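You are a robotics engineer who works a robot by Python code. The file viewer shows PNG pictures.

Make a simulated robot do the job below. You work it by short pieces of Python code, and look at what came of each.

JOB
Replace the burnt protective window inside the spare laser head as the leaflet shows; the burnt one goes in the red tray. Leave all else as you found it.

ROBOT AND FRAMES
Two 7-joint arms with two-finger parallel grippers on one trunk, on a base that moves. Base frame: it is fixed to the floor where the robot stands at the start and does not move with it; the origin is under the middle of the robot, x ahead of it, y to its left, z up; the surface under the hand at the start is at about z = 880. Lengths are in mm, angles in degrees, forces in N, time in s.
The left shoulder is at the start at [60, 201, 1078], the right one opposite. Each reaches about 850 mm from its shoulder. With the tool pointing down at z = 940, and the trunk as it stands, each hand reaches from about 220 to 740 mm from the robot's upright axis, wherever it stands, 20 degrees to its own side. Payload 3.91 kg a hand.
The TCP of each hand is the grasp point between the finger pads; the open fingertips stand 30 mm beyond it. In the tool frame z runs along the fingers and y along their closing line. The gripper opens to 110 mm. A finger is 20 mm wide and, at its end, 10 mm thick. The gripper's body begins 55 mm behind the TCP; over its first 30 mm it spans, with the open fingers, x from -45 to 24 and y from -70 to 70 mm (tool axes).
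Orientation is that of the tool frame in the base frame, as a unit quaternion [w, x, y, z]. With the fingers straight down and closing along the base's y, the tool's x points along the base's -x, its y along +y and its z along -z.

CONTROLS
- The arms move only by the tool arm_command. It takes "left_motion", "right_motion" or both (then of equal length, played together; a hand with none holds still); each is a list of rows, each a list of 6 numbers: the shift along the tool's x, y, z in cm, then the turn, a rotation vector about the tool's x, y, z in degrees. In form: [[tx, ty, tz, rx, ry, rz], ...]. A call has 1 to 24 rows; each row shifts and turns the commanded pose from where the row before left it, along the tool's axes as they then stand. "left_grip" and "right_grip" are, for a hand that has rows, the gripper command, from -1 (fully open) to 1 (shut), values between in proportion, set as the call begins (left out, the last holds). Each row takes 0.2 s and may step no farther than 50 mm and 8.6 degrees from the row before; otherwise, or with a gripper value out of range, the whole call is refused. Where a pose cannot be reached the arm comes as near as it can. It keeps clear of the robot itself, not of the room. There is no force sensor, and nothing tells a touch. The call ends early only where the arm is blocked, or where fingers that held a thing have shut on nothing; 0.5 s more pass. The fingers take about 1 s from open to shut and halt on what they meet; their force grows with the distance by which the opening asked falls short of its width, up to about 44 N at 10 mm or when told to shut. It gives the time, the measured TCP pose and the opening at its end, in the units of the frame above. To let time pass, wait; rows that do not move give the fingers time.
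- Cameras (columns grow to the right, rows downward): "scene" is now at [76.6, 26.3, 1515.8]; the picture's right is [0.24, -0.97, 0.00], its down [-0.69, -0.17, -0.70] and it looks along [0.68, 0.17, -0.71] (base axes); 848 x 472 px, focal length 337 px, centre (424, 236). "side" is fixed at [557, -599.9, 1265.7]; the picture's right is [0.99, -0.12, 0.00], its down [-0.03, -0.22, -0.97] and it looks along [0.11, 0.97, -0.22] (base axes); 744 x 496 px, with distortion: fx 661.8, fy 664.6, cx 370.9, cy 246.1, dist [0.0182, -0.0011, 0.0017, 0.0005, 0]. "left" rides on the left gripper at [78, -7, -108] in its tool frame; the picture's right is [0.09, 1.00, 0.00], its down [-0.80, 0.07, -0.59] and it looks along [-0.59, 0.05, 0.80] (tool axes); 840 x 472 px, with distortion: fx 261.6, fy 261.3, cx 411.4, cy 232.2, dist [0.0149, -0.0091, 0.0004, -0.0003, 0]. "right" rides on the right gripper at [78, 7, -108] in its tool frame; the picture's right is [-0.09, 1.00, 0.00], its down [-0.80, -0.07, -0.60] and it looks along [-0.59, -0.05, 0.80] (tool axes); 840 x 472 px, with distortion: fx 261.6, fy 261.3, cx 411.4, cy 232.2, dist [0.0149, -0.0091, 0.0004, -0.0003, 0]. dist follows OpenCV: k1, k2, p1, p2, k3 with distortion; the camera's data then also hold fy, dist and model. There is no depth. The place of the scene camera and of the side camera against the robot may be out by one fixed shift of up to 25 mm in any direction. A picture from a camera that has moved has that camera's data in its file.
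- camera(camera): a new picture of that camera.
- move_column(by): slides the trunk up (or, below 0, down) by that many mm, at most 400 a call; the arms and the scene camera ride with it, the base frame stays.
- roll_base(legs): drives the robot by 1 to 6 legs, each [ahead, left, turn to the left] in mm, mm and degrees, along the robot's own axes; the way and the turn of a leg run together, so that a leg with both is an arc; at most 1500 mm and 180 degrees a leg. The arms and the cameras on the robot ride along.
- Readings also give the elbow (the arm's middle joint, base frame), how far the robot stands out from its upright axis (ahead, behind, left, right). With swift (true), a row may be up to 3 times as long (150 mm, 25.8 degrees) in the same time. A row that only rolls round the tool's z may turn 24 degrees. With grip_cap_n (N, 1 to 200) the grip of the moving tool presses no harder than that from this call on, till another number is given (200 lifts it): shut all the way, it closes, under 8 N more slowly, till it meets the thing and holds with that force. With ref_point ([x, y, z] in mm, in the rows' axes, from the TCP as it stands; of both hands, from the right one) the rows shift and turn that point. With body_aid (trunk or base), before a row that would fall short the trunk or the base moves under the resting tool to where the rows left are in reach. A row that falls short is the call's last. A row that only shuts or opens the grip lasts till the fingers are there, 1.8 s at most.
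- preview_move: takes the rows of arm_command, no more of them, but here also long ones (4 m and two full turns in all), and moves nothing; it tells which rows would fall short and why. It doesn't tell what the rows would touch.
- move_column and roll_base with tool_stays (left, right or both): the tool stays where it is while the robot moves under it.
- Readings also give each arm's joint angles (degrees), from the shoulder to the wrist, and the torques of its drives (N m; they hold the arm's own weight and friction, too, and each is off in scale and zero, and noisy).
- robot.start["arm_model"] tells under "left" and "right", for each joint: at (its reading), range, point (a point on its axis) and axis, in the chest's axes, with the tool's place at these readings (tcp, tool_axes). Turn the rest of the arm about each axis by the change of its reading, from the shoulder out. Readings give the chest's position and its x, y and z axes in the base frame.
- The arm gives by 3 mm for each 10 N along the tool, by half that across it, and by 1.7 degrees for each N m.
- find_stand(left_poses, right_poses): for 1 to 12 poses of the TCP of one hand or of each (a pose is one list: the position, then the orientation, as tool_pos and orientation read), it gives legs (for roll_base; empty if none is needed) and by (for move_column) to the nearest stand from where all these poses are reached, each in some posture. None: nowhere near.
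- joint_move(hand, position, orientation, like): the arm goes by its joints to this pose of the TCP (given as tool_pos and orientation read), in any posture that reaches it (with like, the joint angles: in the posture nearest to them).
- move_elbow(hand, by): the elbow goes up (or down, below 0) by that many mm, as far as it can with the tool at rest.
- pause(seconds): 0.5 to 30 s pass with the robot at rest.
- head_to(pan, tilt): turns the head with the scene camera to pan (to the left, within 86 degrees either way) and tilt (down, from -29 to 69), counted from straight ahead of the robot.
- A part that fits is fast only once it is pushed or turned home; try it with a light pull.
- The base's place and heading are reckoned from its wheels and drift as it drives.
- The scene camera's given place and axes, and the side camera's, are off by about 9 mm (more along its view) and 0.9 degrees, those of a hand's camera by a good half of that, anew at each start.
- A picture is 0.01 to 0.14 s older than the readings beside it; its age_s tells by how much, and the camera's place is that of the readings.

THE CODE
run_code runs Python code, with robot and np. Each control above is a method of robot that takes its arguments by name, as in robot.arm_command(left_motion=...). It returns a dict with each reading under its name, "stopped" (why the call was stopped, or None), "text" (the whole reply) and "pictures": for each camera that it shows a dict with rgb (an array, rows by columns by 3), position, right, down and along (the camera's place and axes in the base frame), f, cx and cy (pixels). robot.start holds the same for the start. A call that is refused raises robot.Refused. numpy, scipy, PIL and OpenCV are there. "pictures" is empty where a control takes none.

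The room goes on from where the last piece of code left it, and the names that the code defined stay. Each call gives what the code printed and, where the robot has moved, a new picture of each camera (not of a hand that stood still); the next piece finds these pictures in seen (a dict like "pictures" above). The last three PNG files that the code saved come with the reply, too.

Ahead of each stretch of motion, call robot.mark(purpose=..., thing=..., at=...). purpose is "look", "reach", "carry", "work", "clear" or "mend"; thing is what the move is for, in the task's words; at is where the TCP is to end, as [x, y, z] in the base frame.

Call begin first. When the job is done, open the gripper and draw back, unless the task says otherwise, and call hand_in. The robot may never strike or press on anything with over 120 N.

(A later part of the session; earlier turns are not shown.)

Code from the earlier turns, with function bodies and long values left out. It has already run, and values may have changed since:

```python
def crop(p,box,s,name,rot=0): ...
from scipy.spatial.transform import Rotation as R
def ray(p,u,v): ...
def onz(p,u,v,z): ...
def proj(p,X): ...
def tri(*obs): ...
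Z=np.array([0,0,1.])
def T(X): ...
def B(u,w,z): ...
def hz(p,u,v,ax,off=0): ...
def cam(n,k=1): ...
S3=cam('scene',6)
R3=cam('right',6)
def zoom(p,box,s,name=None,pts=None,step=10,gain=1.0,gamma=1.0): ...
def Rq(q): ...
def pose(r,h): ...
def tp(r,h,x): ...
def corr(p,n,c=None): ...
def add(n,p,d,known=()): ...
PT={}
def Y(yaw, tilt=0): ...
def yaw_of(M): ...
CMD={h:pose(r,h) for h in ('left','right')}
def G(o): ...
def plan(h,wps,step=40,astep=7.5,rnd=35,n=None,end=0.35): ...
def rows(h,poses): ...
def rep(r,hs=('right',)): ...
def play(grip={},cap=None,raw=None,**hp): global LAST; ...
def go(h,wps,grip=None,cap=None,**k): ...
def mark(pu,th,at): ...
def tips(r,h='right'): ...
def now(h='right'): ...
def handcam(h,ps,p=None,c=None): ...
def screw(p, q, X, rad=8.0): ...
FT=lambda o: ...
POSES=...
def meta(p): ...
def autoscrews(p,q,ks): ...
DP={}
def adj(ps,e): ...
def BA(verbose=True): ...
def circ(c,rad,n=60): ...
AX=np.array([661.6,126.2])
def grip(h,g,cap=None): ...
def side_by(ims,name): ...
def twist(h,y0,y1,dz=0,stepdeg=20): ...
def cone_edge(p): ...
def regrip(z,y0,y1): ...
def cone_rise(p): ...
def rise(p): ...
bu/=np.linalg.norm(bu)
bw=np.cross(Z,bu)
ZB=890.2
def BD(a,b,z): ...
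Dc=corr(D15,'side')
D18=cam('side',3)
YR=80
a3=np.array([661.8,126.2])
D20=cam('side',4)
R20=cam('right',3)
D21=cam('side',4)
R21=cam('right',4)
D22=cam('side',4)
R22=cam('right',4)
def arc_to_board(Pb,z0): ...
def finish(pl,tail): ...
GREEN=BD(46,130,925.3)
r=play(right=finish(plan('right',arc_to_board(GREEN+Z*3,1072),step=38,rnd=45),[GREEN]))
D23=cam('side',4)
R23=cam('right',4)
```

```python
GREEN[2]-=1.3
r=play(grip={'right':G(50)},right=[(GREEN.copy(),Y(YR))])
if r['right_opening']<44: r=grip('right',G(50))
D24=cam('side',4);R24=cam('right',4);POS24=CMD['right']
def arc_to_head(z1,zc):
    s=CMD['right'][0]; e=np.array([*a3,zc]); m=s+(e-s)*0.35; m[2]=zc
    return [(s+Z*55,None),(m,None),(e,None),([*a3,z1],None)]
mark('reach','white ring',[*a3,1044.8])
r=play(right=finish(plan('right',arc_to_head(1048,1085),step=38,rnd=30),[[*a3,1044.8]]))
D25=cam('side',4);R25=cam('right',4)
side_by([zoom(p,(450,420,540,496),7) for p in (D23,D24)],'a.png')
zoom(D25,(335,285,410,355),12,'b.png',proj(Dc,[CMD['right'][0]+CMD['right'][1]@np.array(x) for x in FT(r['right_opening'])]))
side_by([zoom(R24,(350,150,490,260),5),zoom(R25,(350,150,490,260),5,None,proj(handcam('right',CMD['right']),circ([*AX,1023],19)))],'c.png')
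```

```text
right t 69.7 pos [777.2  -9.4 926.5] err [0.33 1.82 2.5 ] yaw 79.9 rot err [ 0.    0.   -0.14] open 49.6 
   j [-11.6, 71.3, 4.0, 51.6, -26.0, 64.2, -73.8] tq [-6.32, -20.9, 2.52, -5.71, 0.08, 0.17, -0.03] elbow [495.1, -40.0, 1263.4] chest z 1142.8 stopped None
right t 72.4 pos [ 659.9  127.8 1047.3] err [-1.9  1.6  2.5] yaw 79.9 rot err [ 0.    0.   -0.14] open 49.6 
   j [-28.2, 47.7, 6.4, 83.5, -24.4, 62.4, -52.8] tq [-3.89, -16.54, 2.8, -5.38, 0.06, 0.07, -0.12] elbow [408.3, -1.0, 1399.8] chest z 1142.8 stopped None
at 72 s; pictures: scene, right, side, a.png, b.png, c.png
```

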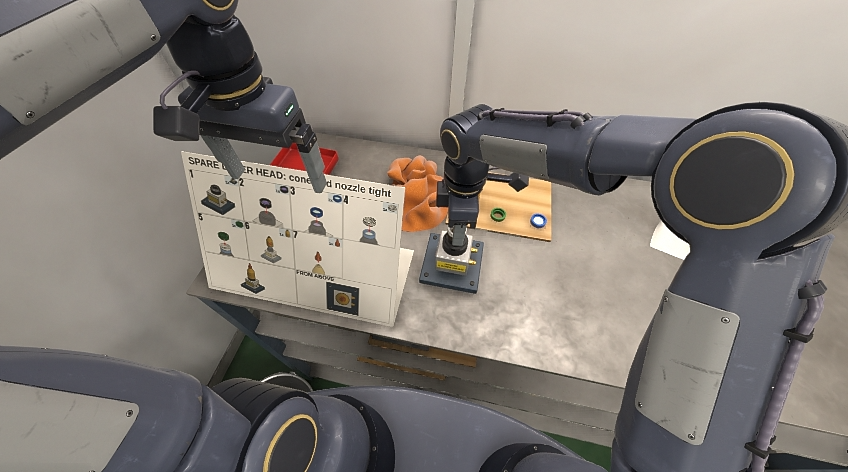

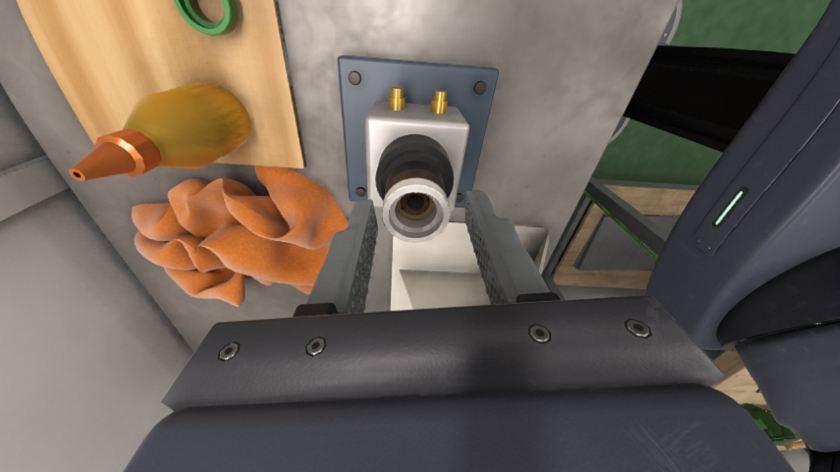

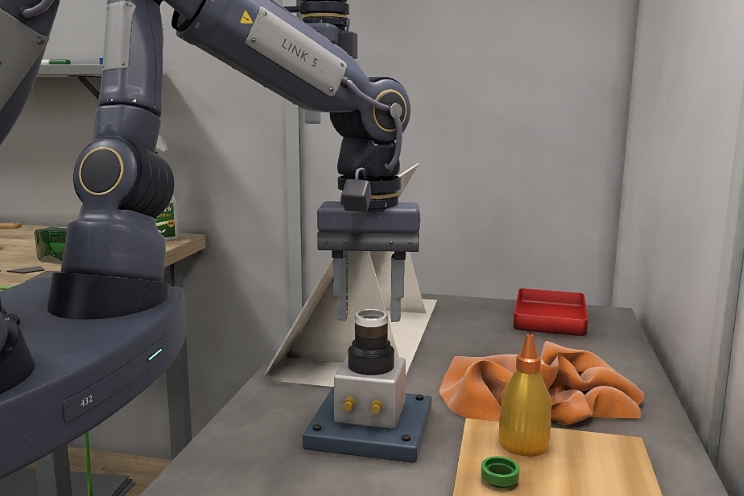

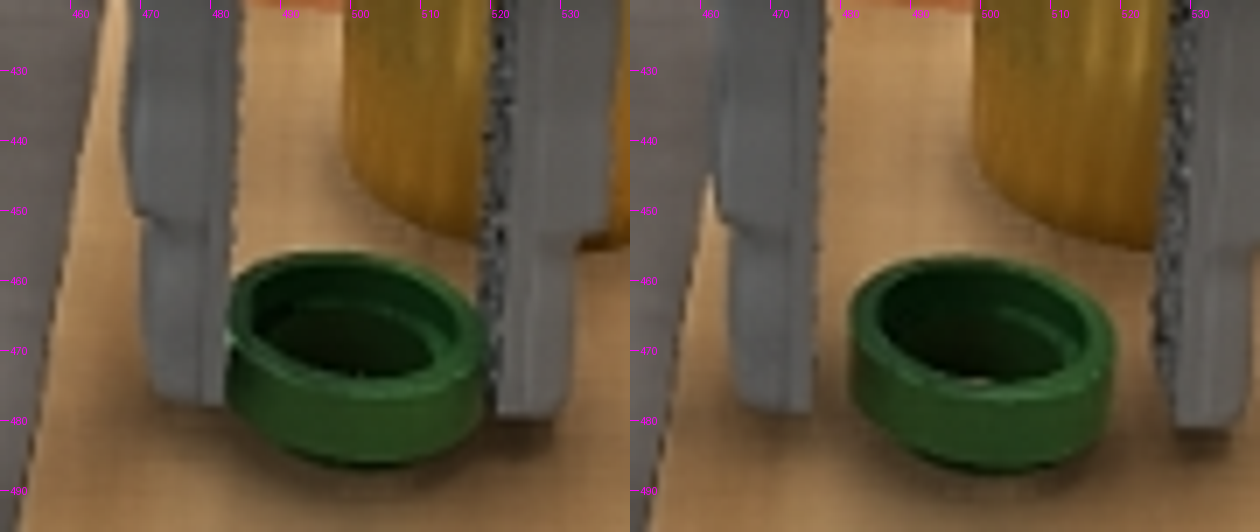

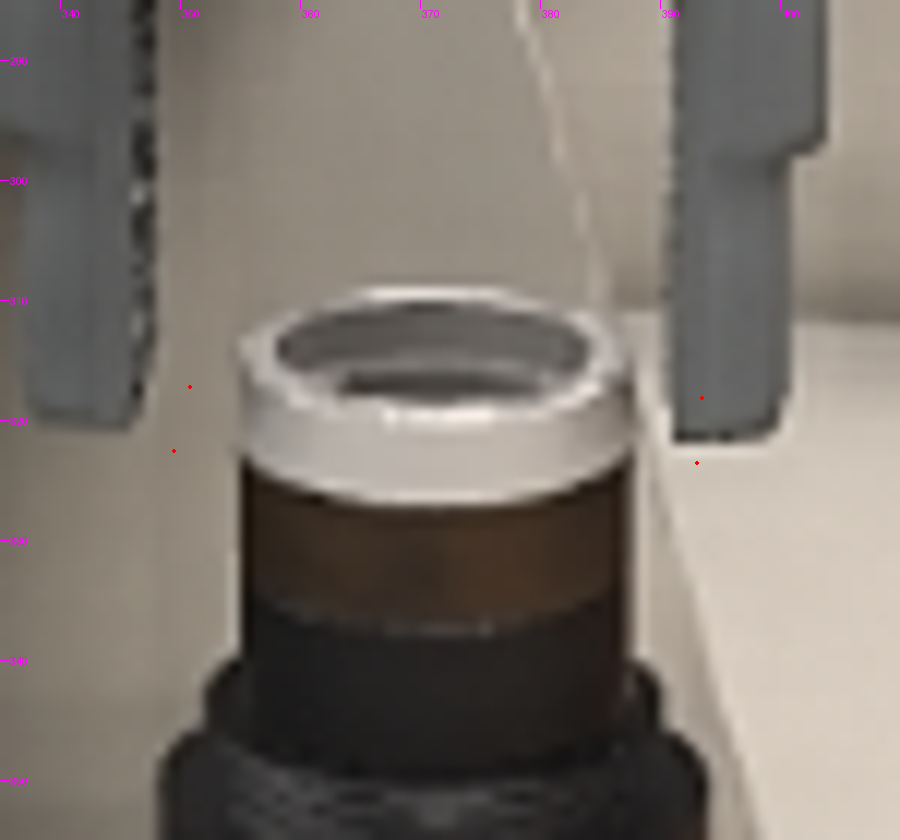

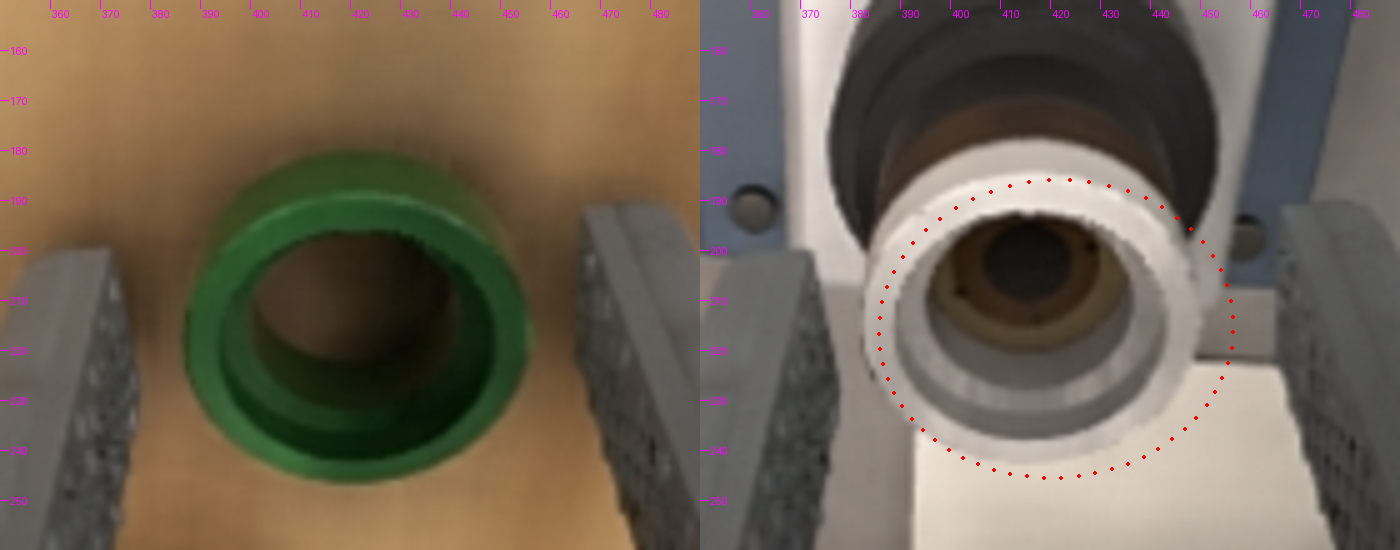

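```python
def nudge(d,h='right',grip=None): 
    return play(grip={} if grip is None else {h:grip},**{h:[(CMD[h][0]+np.array(d,float),CMD[h][1])]})
def ideal(z,o,yaw=None): M=Y(YR if yaw is None else yaw); return [np.array([*AX,z])+M@np.array(x) for x in FT(o)]
r=nudge([2.0,-0.3,-1.7])
D26=cam('side',4);R26=cam('right',4)
side_by([zoom(D26,(335,285,410,355),9,None,proj(Dc,ideal(1044.8,49.6))),zoom(R26,(350,150,490,260),5,None,proj(handcam('right',(np.array([*AX,1044.8]),Y(YR))),circ([*AX,1023],18.5)))],'c.png')
```

```text
right t 73.0 pos [ 662.   127.3 1045.5] err [-1.8  1.4  2.4] yaw 79.9 rot err [ 0.    0.   -0.14] open 49.6 
   j [-28.0, 48.3, 6.3, 82.8, -24.4, 62.5, -53.1] tq [-4.2, -16.85, 2.75, -5.35, 0.07, 0.12, -0.07] elbow [410.8, 3.5, 1395.1] chest z 1142.8 stopped None
at 73 s; pictures: scene, right, side, c.png
```

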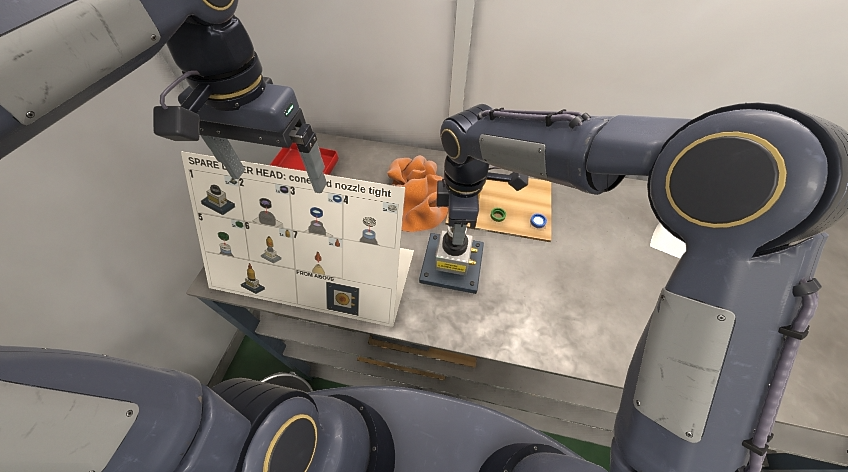

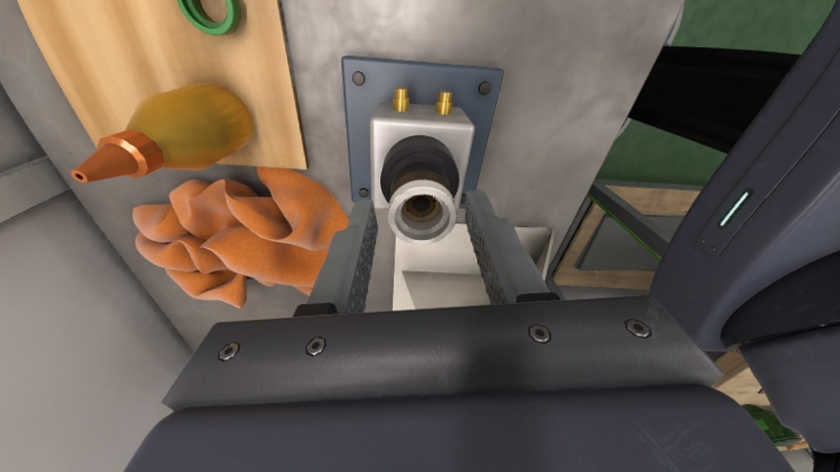

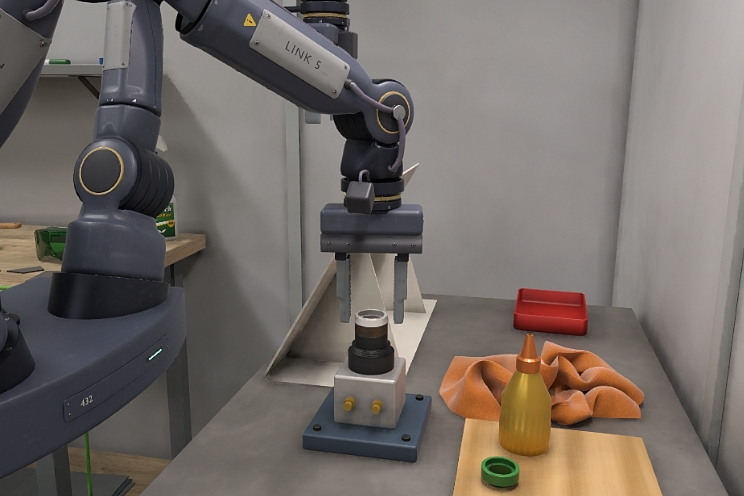

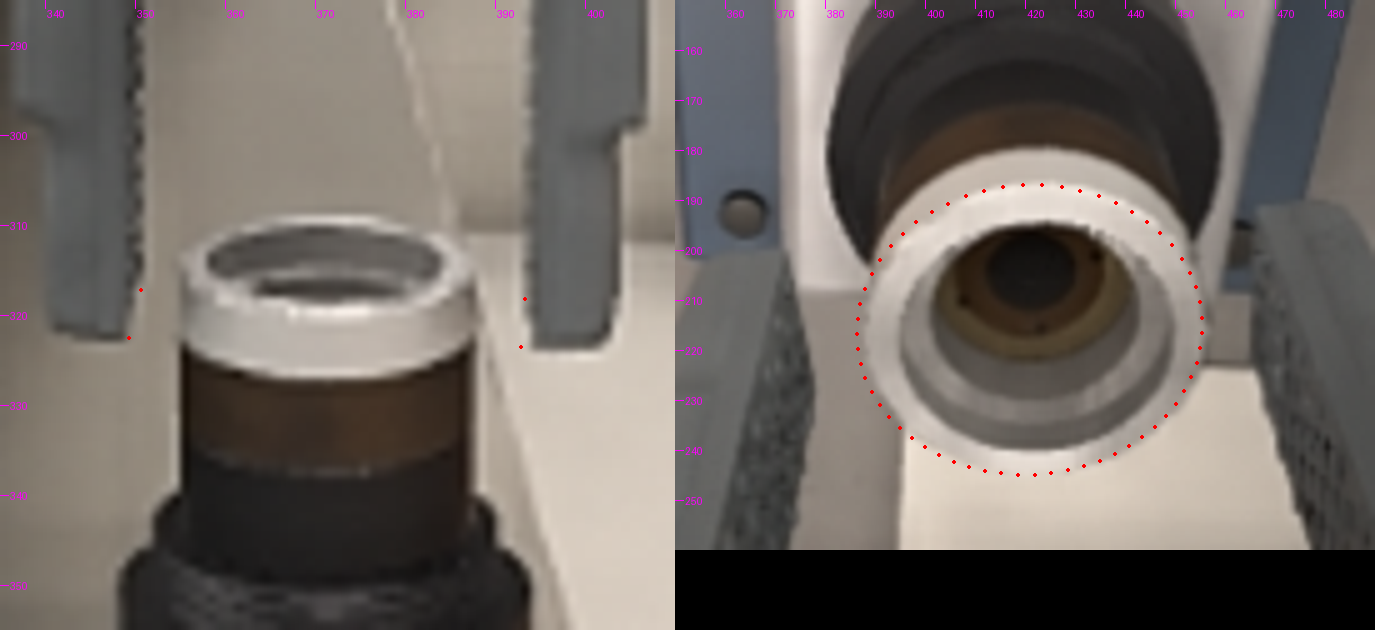

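```python
r=grip('right',1.0,cap=18)
D27=cam('side',4);R27=cam('right',4);POS27=CMD['right'];r27=r
WHITE=BD(46,82,924)
mark('carry','white ring',WHITE)
r=go('right',[(CMD['right'][0]+[-0.8,0,20],None)],n=3,end=1)
D28=cam('side',4);R28=cam('right',4)
side_by([zoom(p,(340,275,405,355),10) for p in (D27,D28)],'a.png')
side_by([zoom(p,(360,140,480,260),5) for p in (R27,R28)],'b.png')
```

```text
right t 74.2 pos [ 662.6  127.  1045.3] err [-1.2  1.1  2.2] yaw 79.9 rot err [-0.18 -0.15 -0.07] open 36.8 
   j [-28.2, 48.3, 6.3, 82.8, -24.5, 62.5, -52.9] tq [-4.65, -15.14, 2.51, -4.94, 0.04, -0.06, -0.04] elbow [413.5, -1.1, 1396.6] chest z 1142.9 stopped None
right t 75.3 pos [ 661.5  126.3 1064.7] err [-1.5  0.4  1.6] yaw 79.9 rot err [-0.09 -0.07 -0.07] open 36.8 
   j [-28.6, 46.7, 6.8, 81.7, -24.0, 65.3, -53.3] tq [-4.7, -15.91, 2.83, -6.1, 0.1, 0.22, -0.02] elbow [406.1, 4.8, 1399.9] chest z 1142.8 stopped None
at 75 s; pictures: scene, right, side, a.png, b.png
```

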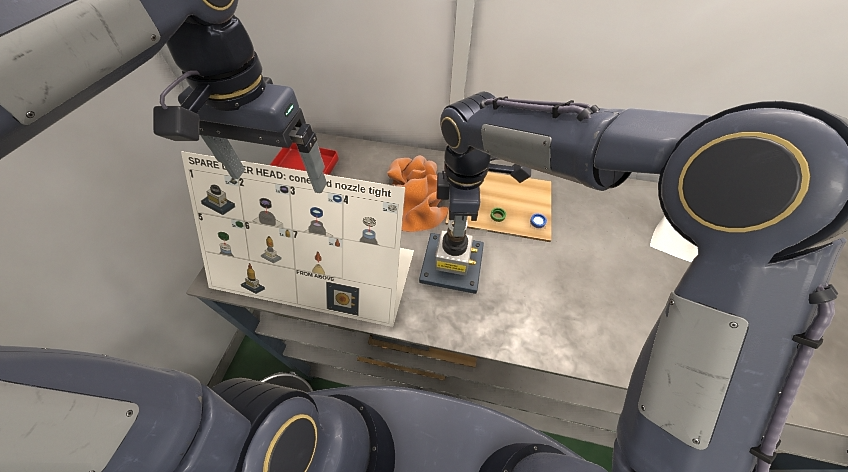

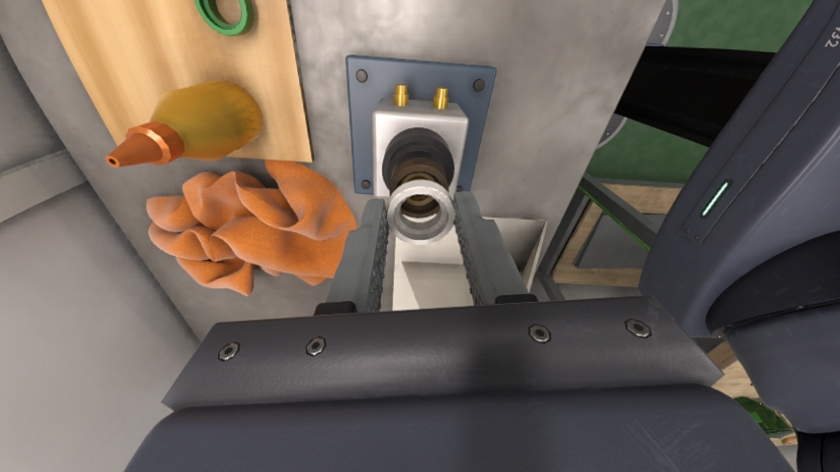

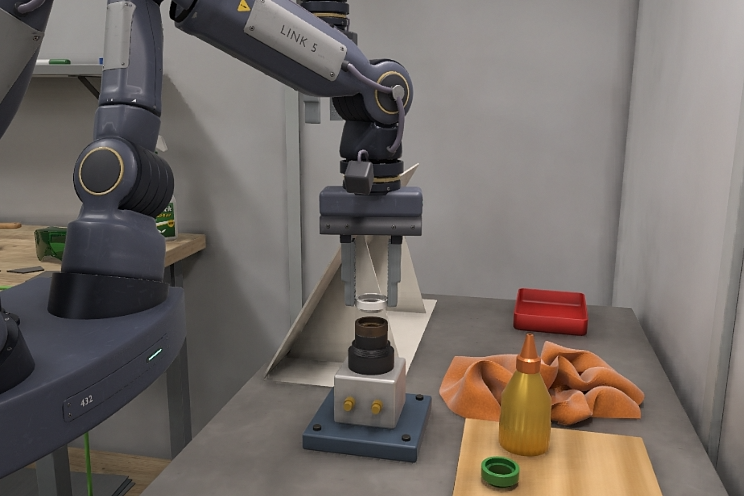

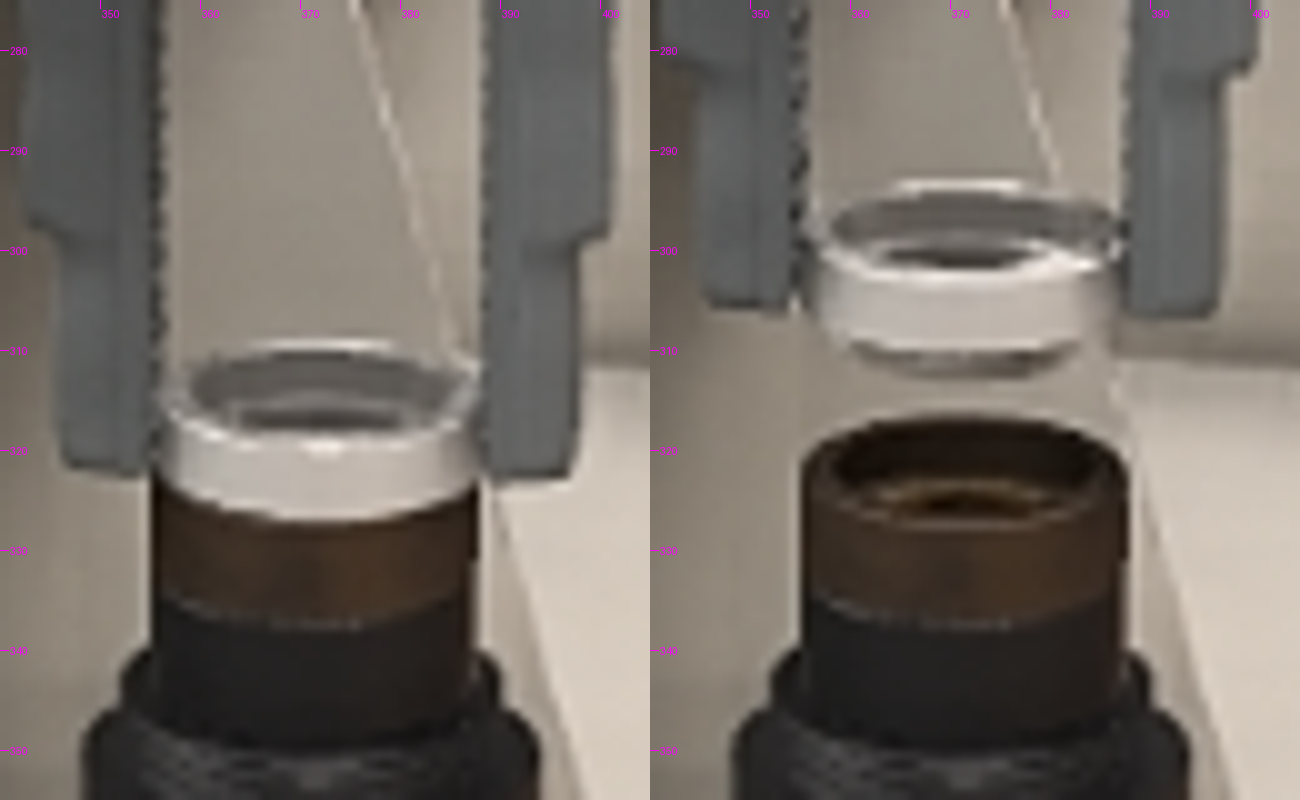

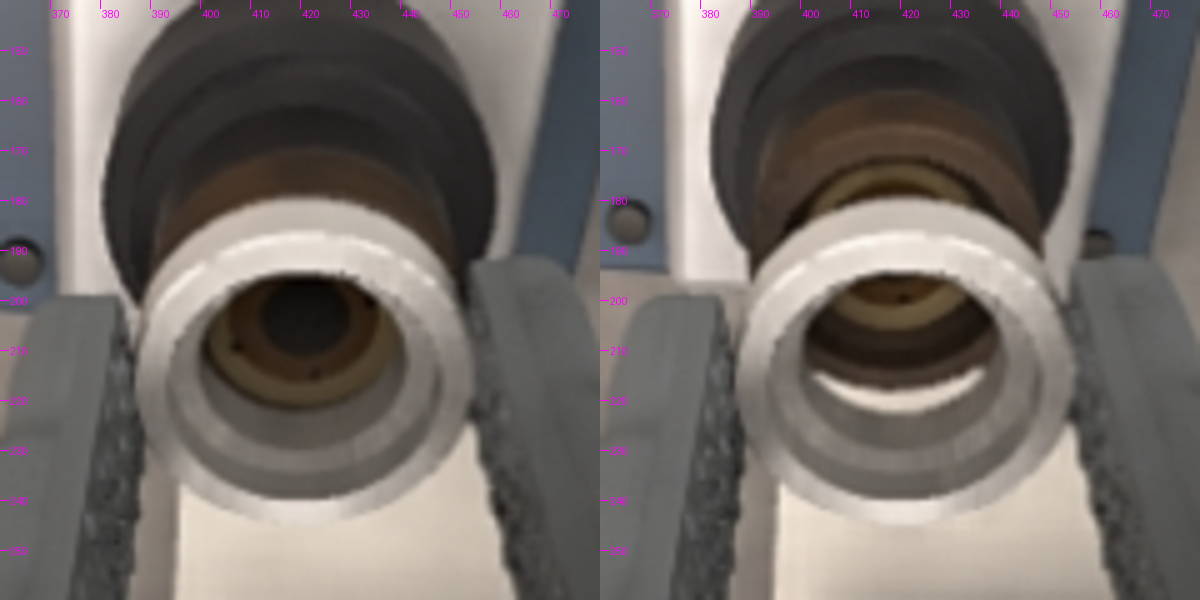

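```python
q3=handcam('right',adj(POSES['R3'][1],DP['R3'])); Sc=corr(S3,'scene')
side_by([zoom(R3,(640,160,770,240),5),zoom(D28,(500,275,600,345),6)],'a.png')
zoom(S3,(260,135,350,185),9,'b.png')
AM=robot.start['arm_model']
def FK(h,j,ch):
    m=AM[h]; Rm=np.eye(3); t=np.zeros(3); pts=[]
    for i in range(7):
        p=np.array(m['point'][i]);a=np.array(m['axis'][i]);a=a/np.linalg.norm(a)
        pts.append(Rm@p+t)
        Q=R.from_rotvec(a*np.radians(j[i]-m['at'][i])).as_matrix()
        t=t+Rm@(p-Q@p); Rm=Rm@Q
    c,A=ch
    return c+A@(Rm@np.array(m['tcp'])+t),A@Rm@np.array(m['tool_axes']).T,np.array([c+A@p for p in pts])
def chest(r): return np.array(r['chest position']),np.array(r['chest axes']).T
for h in ('left','right'):
    a,b,c=FK(h,r[h+'_joint angles'],chest(r)); print(h,a,r[h+'_tool_pos'],c[[1,3,5]],r[h+'_elbow'])
print(r['text'])
```

```text
left [ 624.6   397.51 1259.75] [625.3, 397.8, 1259.4] [[ 329.07  423.79 1142.95]
 [ 347.57  540.59 1459.6 ]
 [ 624.93  397.7  1464.75]] [346.8, 540.8, 1459.9]
right [ 660.6   126.97 1066.4 ] [661.5, 126.3, 1064.7] [[ 192.18   44.94 1143.06]
 [ 405.98    0.96 1401.12]
 [ 659.9   127.5  1271.4 ]] [406.1, 4.8, 1399.9]
t: 75.3
left_tool_pos: [625.3, 397.8, 1259.4]
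left_orientation: [-0.002, 0.173, 0.985, -0.001]
left_opening: 110.1
left_joint angles: [-0.9, -3.8, 6.4, 95.4, -19.4, 91.0, 7.4]
left_joint torques: [-1.41, -3.64, 1.8, -8.46, 0.0, 0.02, 0.0]
left_elbow: [346.8, 540.8, 1459.9]
right_tool_pos: [661.5, 126.3, 1064.7]
right_orientation: [0.0, -0.642, 0.766, -0.001]
right_opening: 36.8
right_joint angles: [-28.6, 46.7, 6.8, 81.7, -24.0, 65.3, -53.3]
right_joint torques: [-4.7, -15.91, 2.83, -6.1, 0.1, 0.22, -0.02]
right_elbow: [406.1, 4.8, 1399.9]
right joints allow a turn about the tool's z of: [280.0, -140.0]
trunk travel left (down, up): [-587.0, 3.0]
robot x, y, heading: [206.2, 256.4, -19.8]
stands out: [534.0, 287.0, 383.0, 295.0]
chest position: [205.6, 254.8, 1142.8]
chest axes: [[0.9405, -0.3399, -0.0016], [0.3398, 0.9405, -0.0008], [0.0018, 0.0002, 1.0]]
head pan, tilt: [12.0, 54.9]
at 75 s; pictures: a.png, b.png
```

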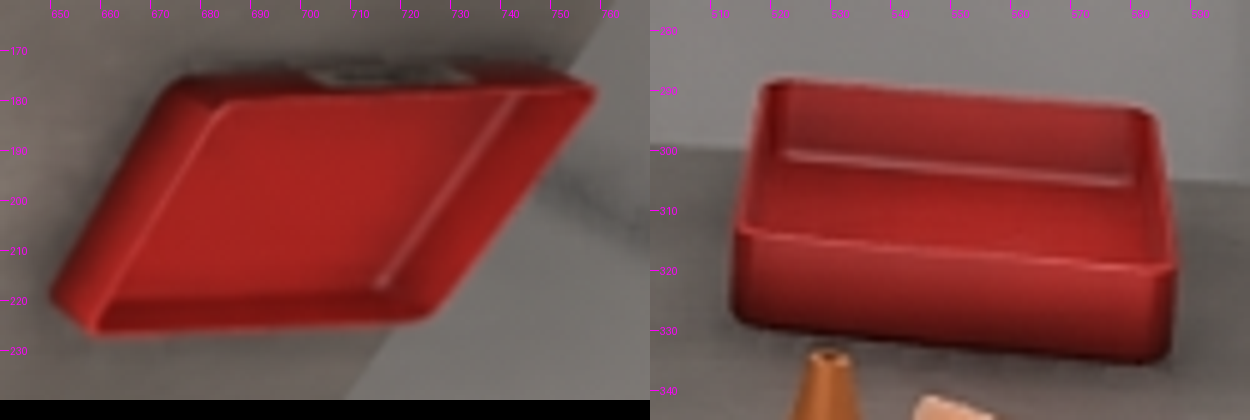

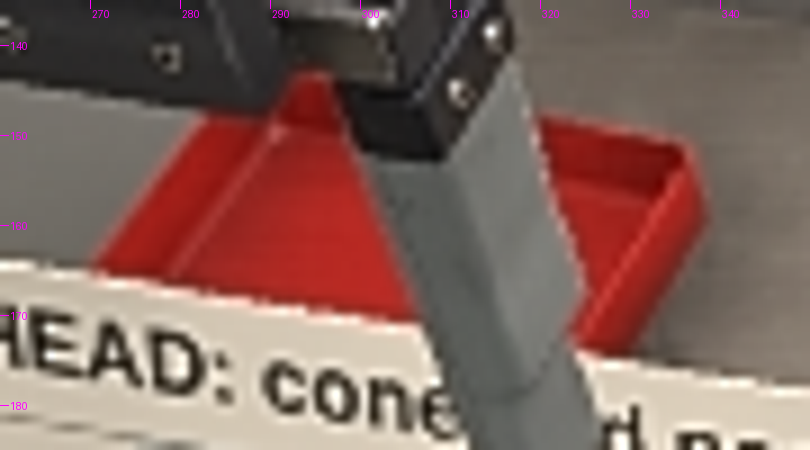

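```python
TR={}
for k,a,b in [('NR',(684.5,180.3),(514.3,313.5)),('FR',(657.5,227.3),(587.8,320.2)),('NL',(760,177),(518.7,288.2)),('FL',(726,223.5),(584,293))]:
    X,e=tri((q3,*a),(Dc,*b)); TR[k]=X; print(k,X,e,(X@bu).round(1),(X@bw).round(1))
print(tri((q3,657.5,227.3),(Dc,587.8,320.2),(Sc,336.7,151)))
print('leaflet',PT['lTR']@bu,PT['lTL']@bu,PT['lTR']@bw,PT['lTL']@bw)
SH=np.array([329.,423.8,1143]);print('shoulder',SH@bu,SH@bw,'base',np.array([206.2,256.4,0])@bu,np.array([206.2,256.4,0])@bw)
def segdist(a,b,c,d):
    s=np.linspace(0,1,60)[:,None];A=a+(b-a)*s;C=c+(d-c)*np.linspace(0,1,200)[:,None]
    return np.linalg.norm(A[:,None]-C[None],axis=2).min()
def clear(sh,tipp,yaw,tilt):
    M=Y(yaw,tilt);tcp=tipp-30*M[:,2];wr=tcp-205*M[:,2];d=np.linalg.norm(wr-sh)
    if d>648: return round(d),None
    x=(338**2-312**2+d*d)/(2*d);hh=np.sqrt(338**2-x*x);e=(wr-sh)/d;n=Z-e*e[2];n/=np.linalg.norm(n);el=sh+e*x+n*hh
    return round(d),round(segdist(el,wr,PT['lTR'],PT['lTL']))
tt=TR['NR']+bu*32+bw*42;tt[2]=893;print(tt)
for name,c,hd in [('here',(0,0),0),('turn -20',(-38,0),-20),('turn -30',(-48,-20),-30),('turn-45',(-53,-50),-45)]:
    ce=np.array([206.2,256.4,1143])+bu*c[0]+bw*c[1]; sh=ce+R.from_euler('z',-19.8+hd,degrees=True).apply([58.7,200,0])
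    print(name,[(t,clear(sh,tt,-10,t)) for t in (0,10,15,20,25,30,40)])
```

```text
NR [939.9 431.6 911.3] [1.0, 1.0] 742.8 719.7
FR [1050.4  390.8  910. ] [0.6, 0.6] 860.6 717.9
NL [996.9 573.6 912.1] [1.0, 1.0] 749.3 872.5
FL [1107.9  534.7  910.2] [2.0, 2.0] 867.0 872.8
(array([1051.6,  392.1,  909.8]), [1.4, 0.2, 1.3])
leaflet 556.9469420919733 557.0674658246619 430.6664089902585 851.9613386463499
shoulder 169.29626651376245 509.103343285527 base 109.17147958818765 310.388447021673
[984.05 460.56 893.  ]
here [(0, (656, None)), (10, (616, 49)), (15, (597, 53)), (20, (579, 51)), (25, (561, 43)), (30, (544, 33)), (40, (515, 7))]
turn -20 [(0, (645, 19)), (10, (606, 60)), (15, (587, 62)), (20, (569, 57)), (25, (552, 49)), (30, (536, 38)), (40, (507, 11))]
turn -30 [(0, (651, None)), (10, (613, 57)), (15, (595, 60)), (20, (577, 57)), (25, (560, 49)), (30, (545, 38)), (40, (517, 12))]
turn-45 [(0, (670, None)), (10, (634, 38)), (15, (617, 49)), (20, (600, 49)), (25, (584, 44)), (30, (570, 34)), (40, (545, 9))]
at 75 s; pictures: none, as the robot has not moved
```

```python
for yaw in (-20,0,15,30,45,60):
    a=np.radians(yaw+19.4); eu=max(19,32*abs(np.sin(a))+10*abs(np.cos(a)))+8; ew=max(19,32*abs(np.cos(a))+10*abs(np.sin(a)))+8
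    tt=TR['NR']+bu*(eu+1.5)+bw*ew;tt[2]=894
    print(yaw,round(eu),round(ew),[(t,clear(SH,tt,yaw,t)) for t in (10,15,20,25,30)])
a,b,c=FK('right',[-18.9,82.4,9.7,25.6,-28.8,81.1,-102.2],chest(r))
el,wr=c[3],c[5]; e=(wr-el)/312
n=np.cross(e,el-Dc['position']);n/=np.linalg.norm(n); n*=np.sign(n[2])
pts=[el+e*s+n*k for s in range(0,320,20) for k in (-40,-30,0,30,40)]
zoom(D18,(160,70,600,250),3,'a.png',proj(Dc,pts),step=20)
```

```text
-20 27 40 [(10, (615, 50)), (15, (597, 53)), (20, (580, 49)), (25, (563, 41)), (30, (548, 30))]
0 28 42 [(10, (613, 53)), (15, (593, 56)), (20, (574, 53)), (25, (556, 46)), (30, (538, 36))]
15 34 40 [(10, (619, 50)), (15, (600, 57)), (20, (581, 57)), (25, (563, 53)), (30, (546, 46))]
30 39 36 [(10, (626, 46)), (15, (609, 56)), (20, (592, 59)), (25, (577, 58)), (30, (562, 53))]
45 41 31 [(10, (633, 40)), (15, (619, 51)), (20, (606, 57)), (25, (594, 57)), (30, (583, 56))]
60 41 27 [(10, (640, 29)), (15, (631, 41)), (20, (623, 47)), (25, (615, 49)), (30, (609, 49))]
at 75 s; pictures: a.png
```

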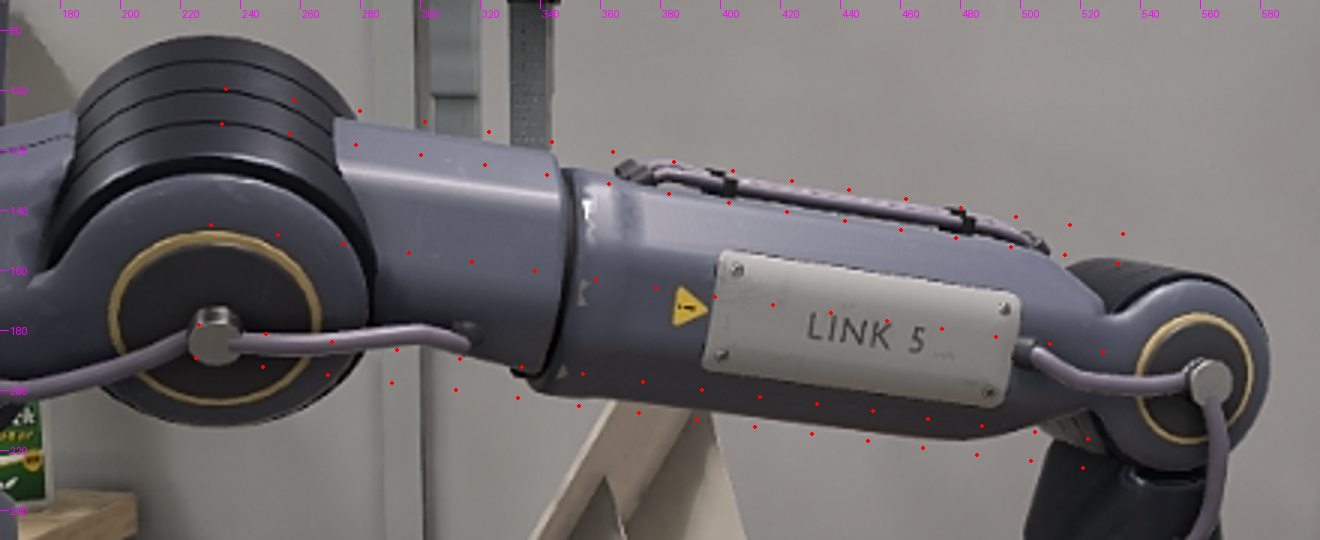

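```python
ML=Y(20,18); LG=np.array([*AX,1009.3])-25*ML[:,2]; print(LG,ML[:,2])
plR=finish(plan('right',arc_to_board(WHITE+Z*3,1063),step=38,rnd=45),[WHITE])
plL=plan('left',[(LG+Z*190,Y(12,12)),(LG+Z*70,ML),(LG+Z*22,ML)],step=42,rnd=60)
print(len(plR),len(plL)); print(np.array([p for p,_ in plL]))
print(robot.preview_move(left_motion=rows('left',plL))['text'])
mark('carry','white ring',WHITE)
r=play(right=plR,left=plL,grip={'left':G(54)})
D29=cam('side',4);R29=cam('right',4);L29=cam('left',4)
zoom(L29,(330,100,500,260),5,'a.png',proj(handcam('left',CMD['left']),circ([*AX,1013.9],18.5)))
def ftips(h,o,ps=None): p,M=CMD[h] if ps is None else ps; return [p+M@np.array(x) for x in FT(o)]
zoom(D29,(315,260,430,360),9,'b.png',proj(Dc,ftips('left',r['left_opening'])))
side_by([zoom(p,(360,140,480,260),5) for p in (R28,R29)],'c.png')
```

```text
[ 654.34  123.56 1033.08] [ 0.29  0.11 -0.95]
11 13
[[ 627.41  378.28 1256.5 ]
 [ 631.43  340.23 1251.51]
 [ 635.46  302.19 1246.52]
 [ 639.48  264.15 1241.53]
 [ 643.5   226.1  1236.53]
 [ 647.52  188.06 1231.54]
 [ 651.07  154.54 1222.56]
 [ 653.33  133.12 1202.88]
 [ 654.3   123.94 1172.41]
 [ 654.34  123.56 1134.17]
 [ 654.34  123.56 1095.59]
 [ 654.34  123.56 1068.58]
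 [ 654.34  123.56 1055.08]]
left hand would fall short: row 5, 6, 7, 8, 9 (row 5: the arm would meet the other arm; short by 12.0 mm and 1.0 degrees; the last pose is in reach with the trunk moved by -250.0 mm; with body_aid the robot looks for a place from which the rows are in reach)
right t 79.1 pos [761.5 -54.  926.4] err [0.6  2.49 2.4 ] yaw 79.9 rot err [-0.18 -0.15 -0.07] open 36.8 
   j [-7.4, 67.8, 3.9, 55.7, -26.8, 62.2, -77.0] tq [-6.2, -21.1, 2.56, -5.28, 0.05, 0.07, -0.03] elbow [479.4, -66.4, 1274.8] chest z 1142.7 stopped None
left t 79.1 pos [ 653.4  124.2 1055.3] err [-0.94  0.64  0.22] yaw 20.1 rot err [-0.01 -0.12  0.06] open 53.9 
   j [-28.2, 40.2, 7.3, 97.6, -46.9, 59.1, 102.5] tq [-3.98, -9.96, 1.88, -7.11, -0.1, 0.2, 0.01] elbow [506.2, 350.0, 1419.5] chest z 1142.7 stopped None
at 79 s; pictures: scene, right, left, side, a.png, b.png, c.png
```

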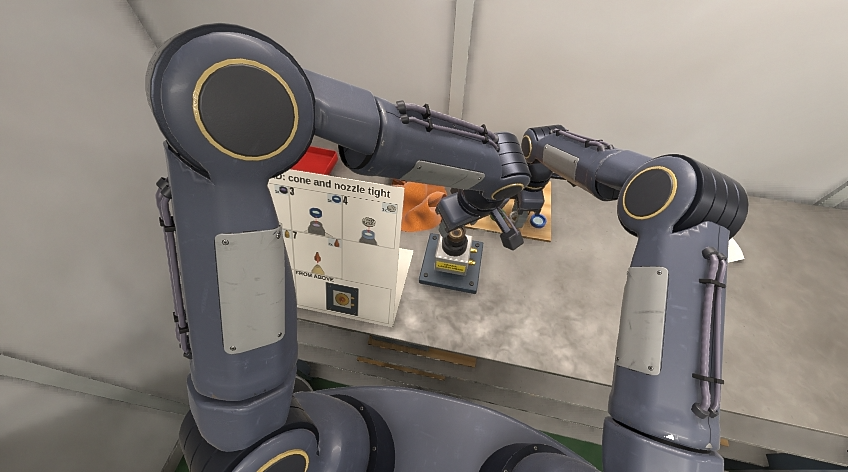

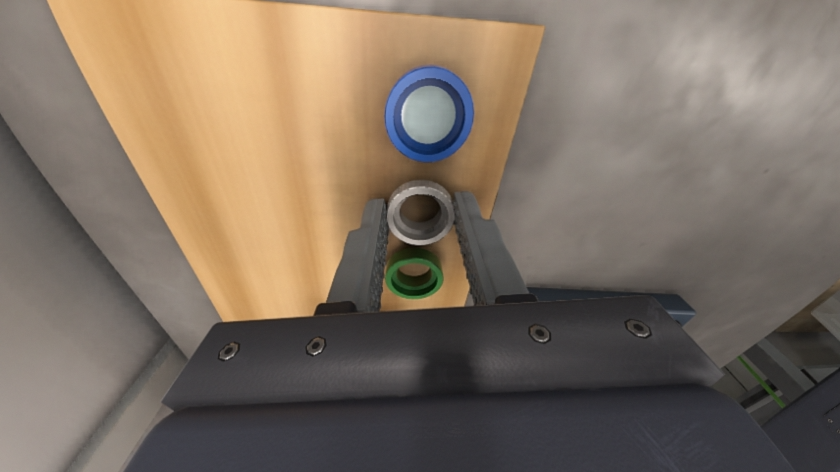

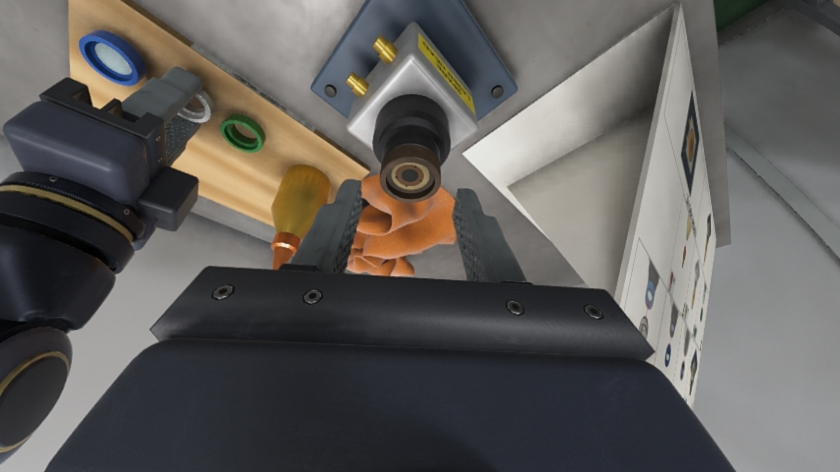

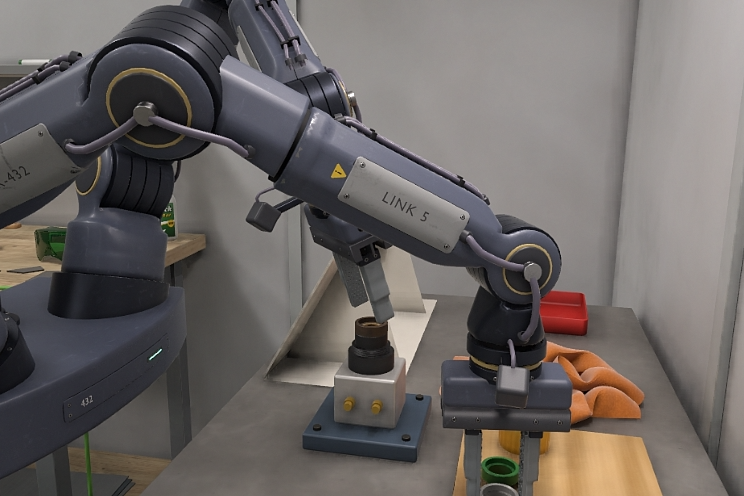

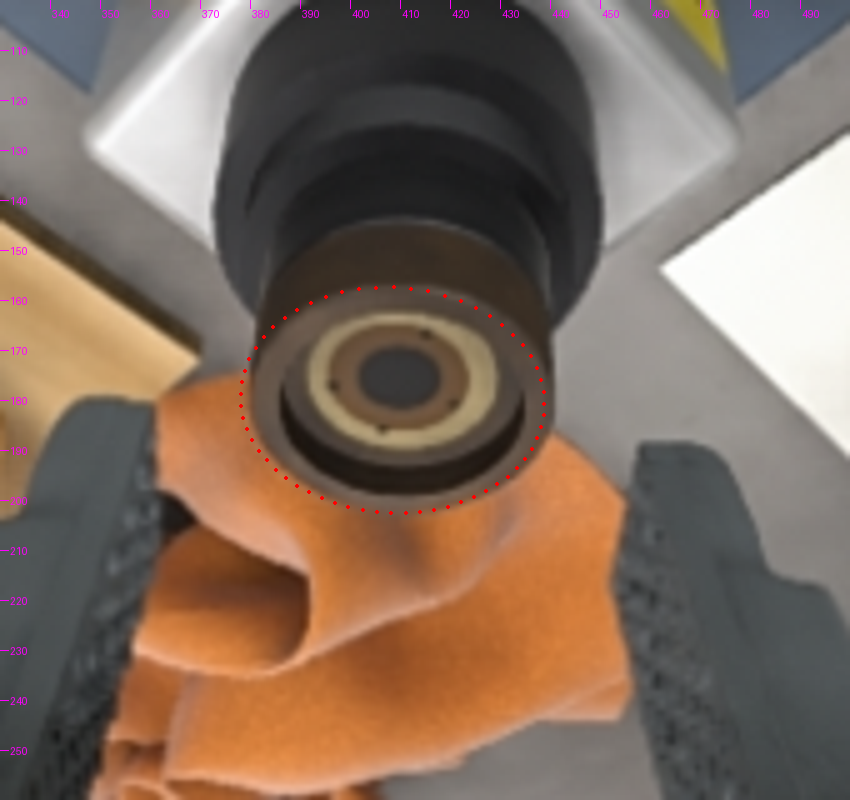

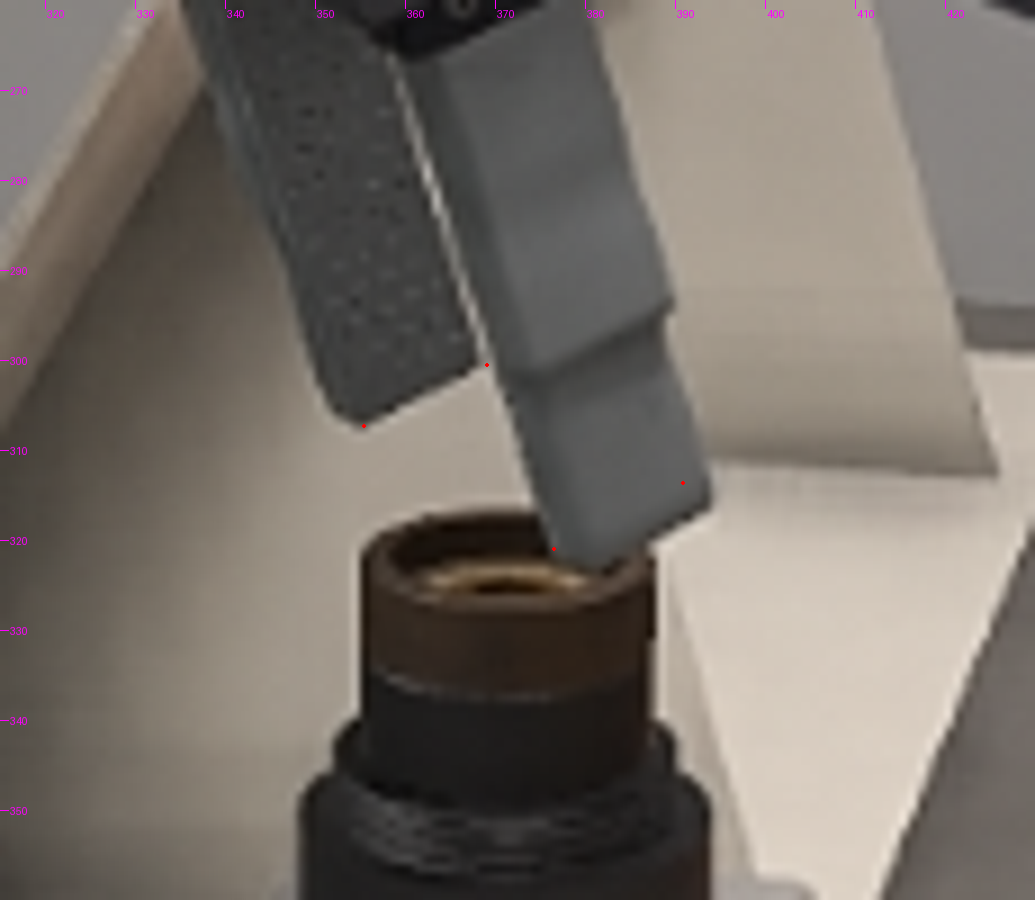

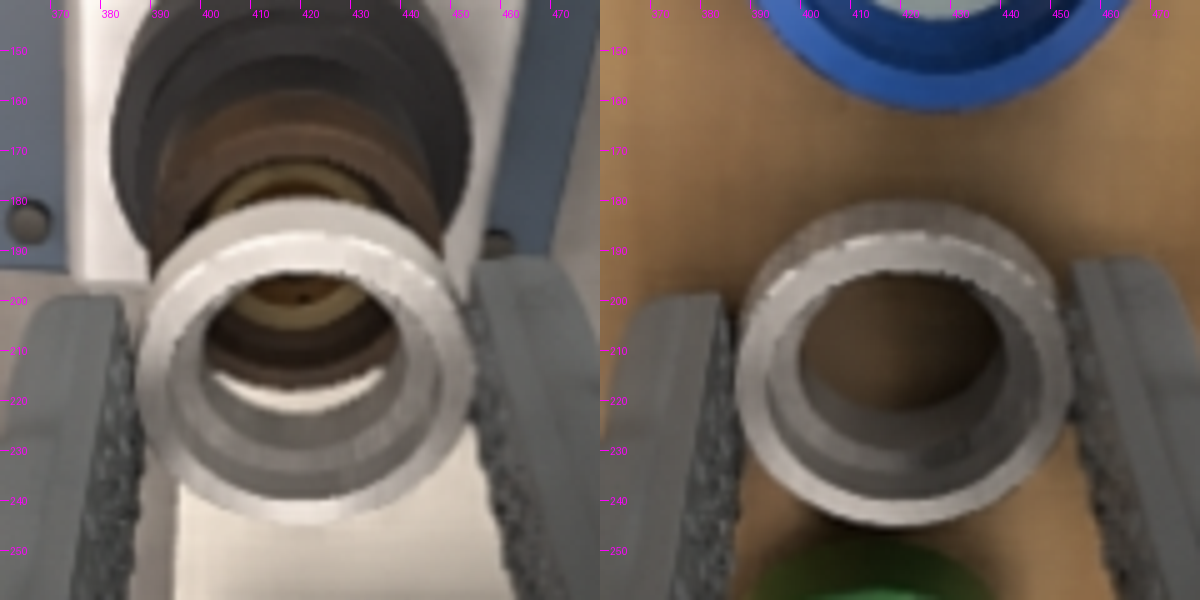

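```python
LG2=LG+ML[:,1]*0.8+np.array([0.2,0,0])
mark('reach','burnt protective window',LG2)
plL=plan('left',[(LG2,None)],n=3)
r=play(left=plL,right=[CMD['right']],grip={'right':G(50)})
D30=cam('side',4);R30=cam('right',4);L30=cam('left',4);POS30=CMD['right'];r30=r
zoom(L30,(340,120,480,260),6,'a.png',proj(handcam('left',(LG,ML)),circ([*AX,1013.9],18.5)))
zoom(D30,(330,290,420,365),11,'b.png',proj(Dc,ftips('left',r['left_opening'],(LG,ML))))
zoom(R30,(360,50,490,260),5,'c.png',proj(handcam('right',(CMD['right'][0]+[0,1,1.7],CMD['right'][1])),circ([*PT['win'][:2],905.5],18.5)))
```

```text
left t 79.9 pos [ 654.1  124.8 1034.2] err [-0.17  0.49  1.12] yaw 20.1 rot err [-0.01 -0.12  0.06] open 53.9 
   j [-28.2, 42.2, 6.1, 98.8, -48.4, 56.1, 104.4] tq [-4.03, -10.58, 1.69, -6.11, -0.19, 0.02, 0.0] elbow [508.7, 340.6, 1416.3] chest z 1142.7 stopped None
right t 79.9 pos [760.8 -53.  925.2] err [-0.1   3.49  1.2 ] yaw 79.9 rot err [-0.01 -0.16 -0.07] open 49.5 
   j [-7.4, 67.9, 3.9, 55.7, -26.8, 62.3, -77.0] tq [-6.48, -21.44, 2.72, -5.12, 0.08, 0.16, -0.02] elbow [479.4, -66.4, 1274.8] chest z 1142.7 stopped None
at 80 s; pictures: scene, right, left, side, a.png, b.png, c.png
```

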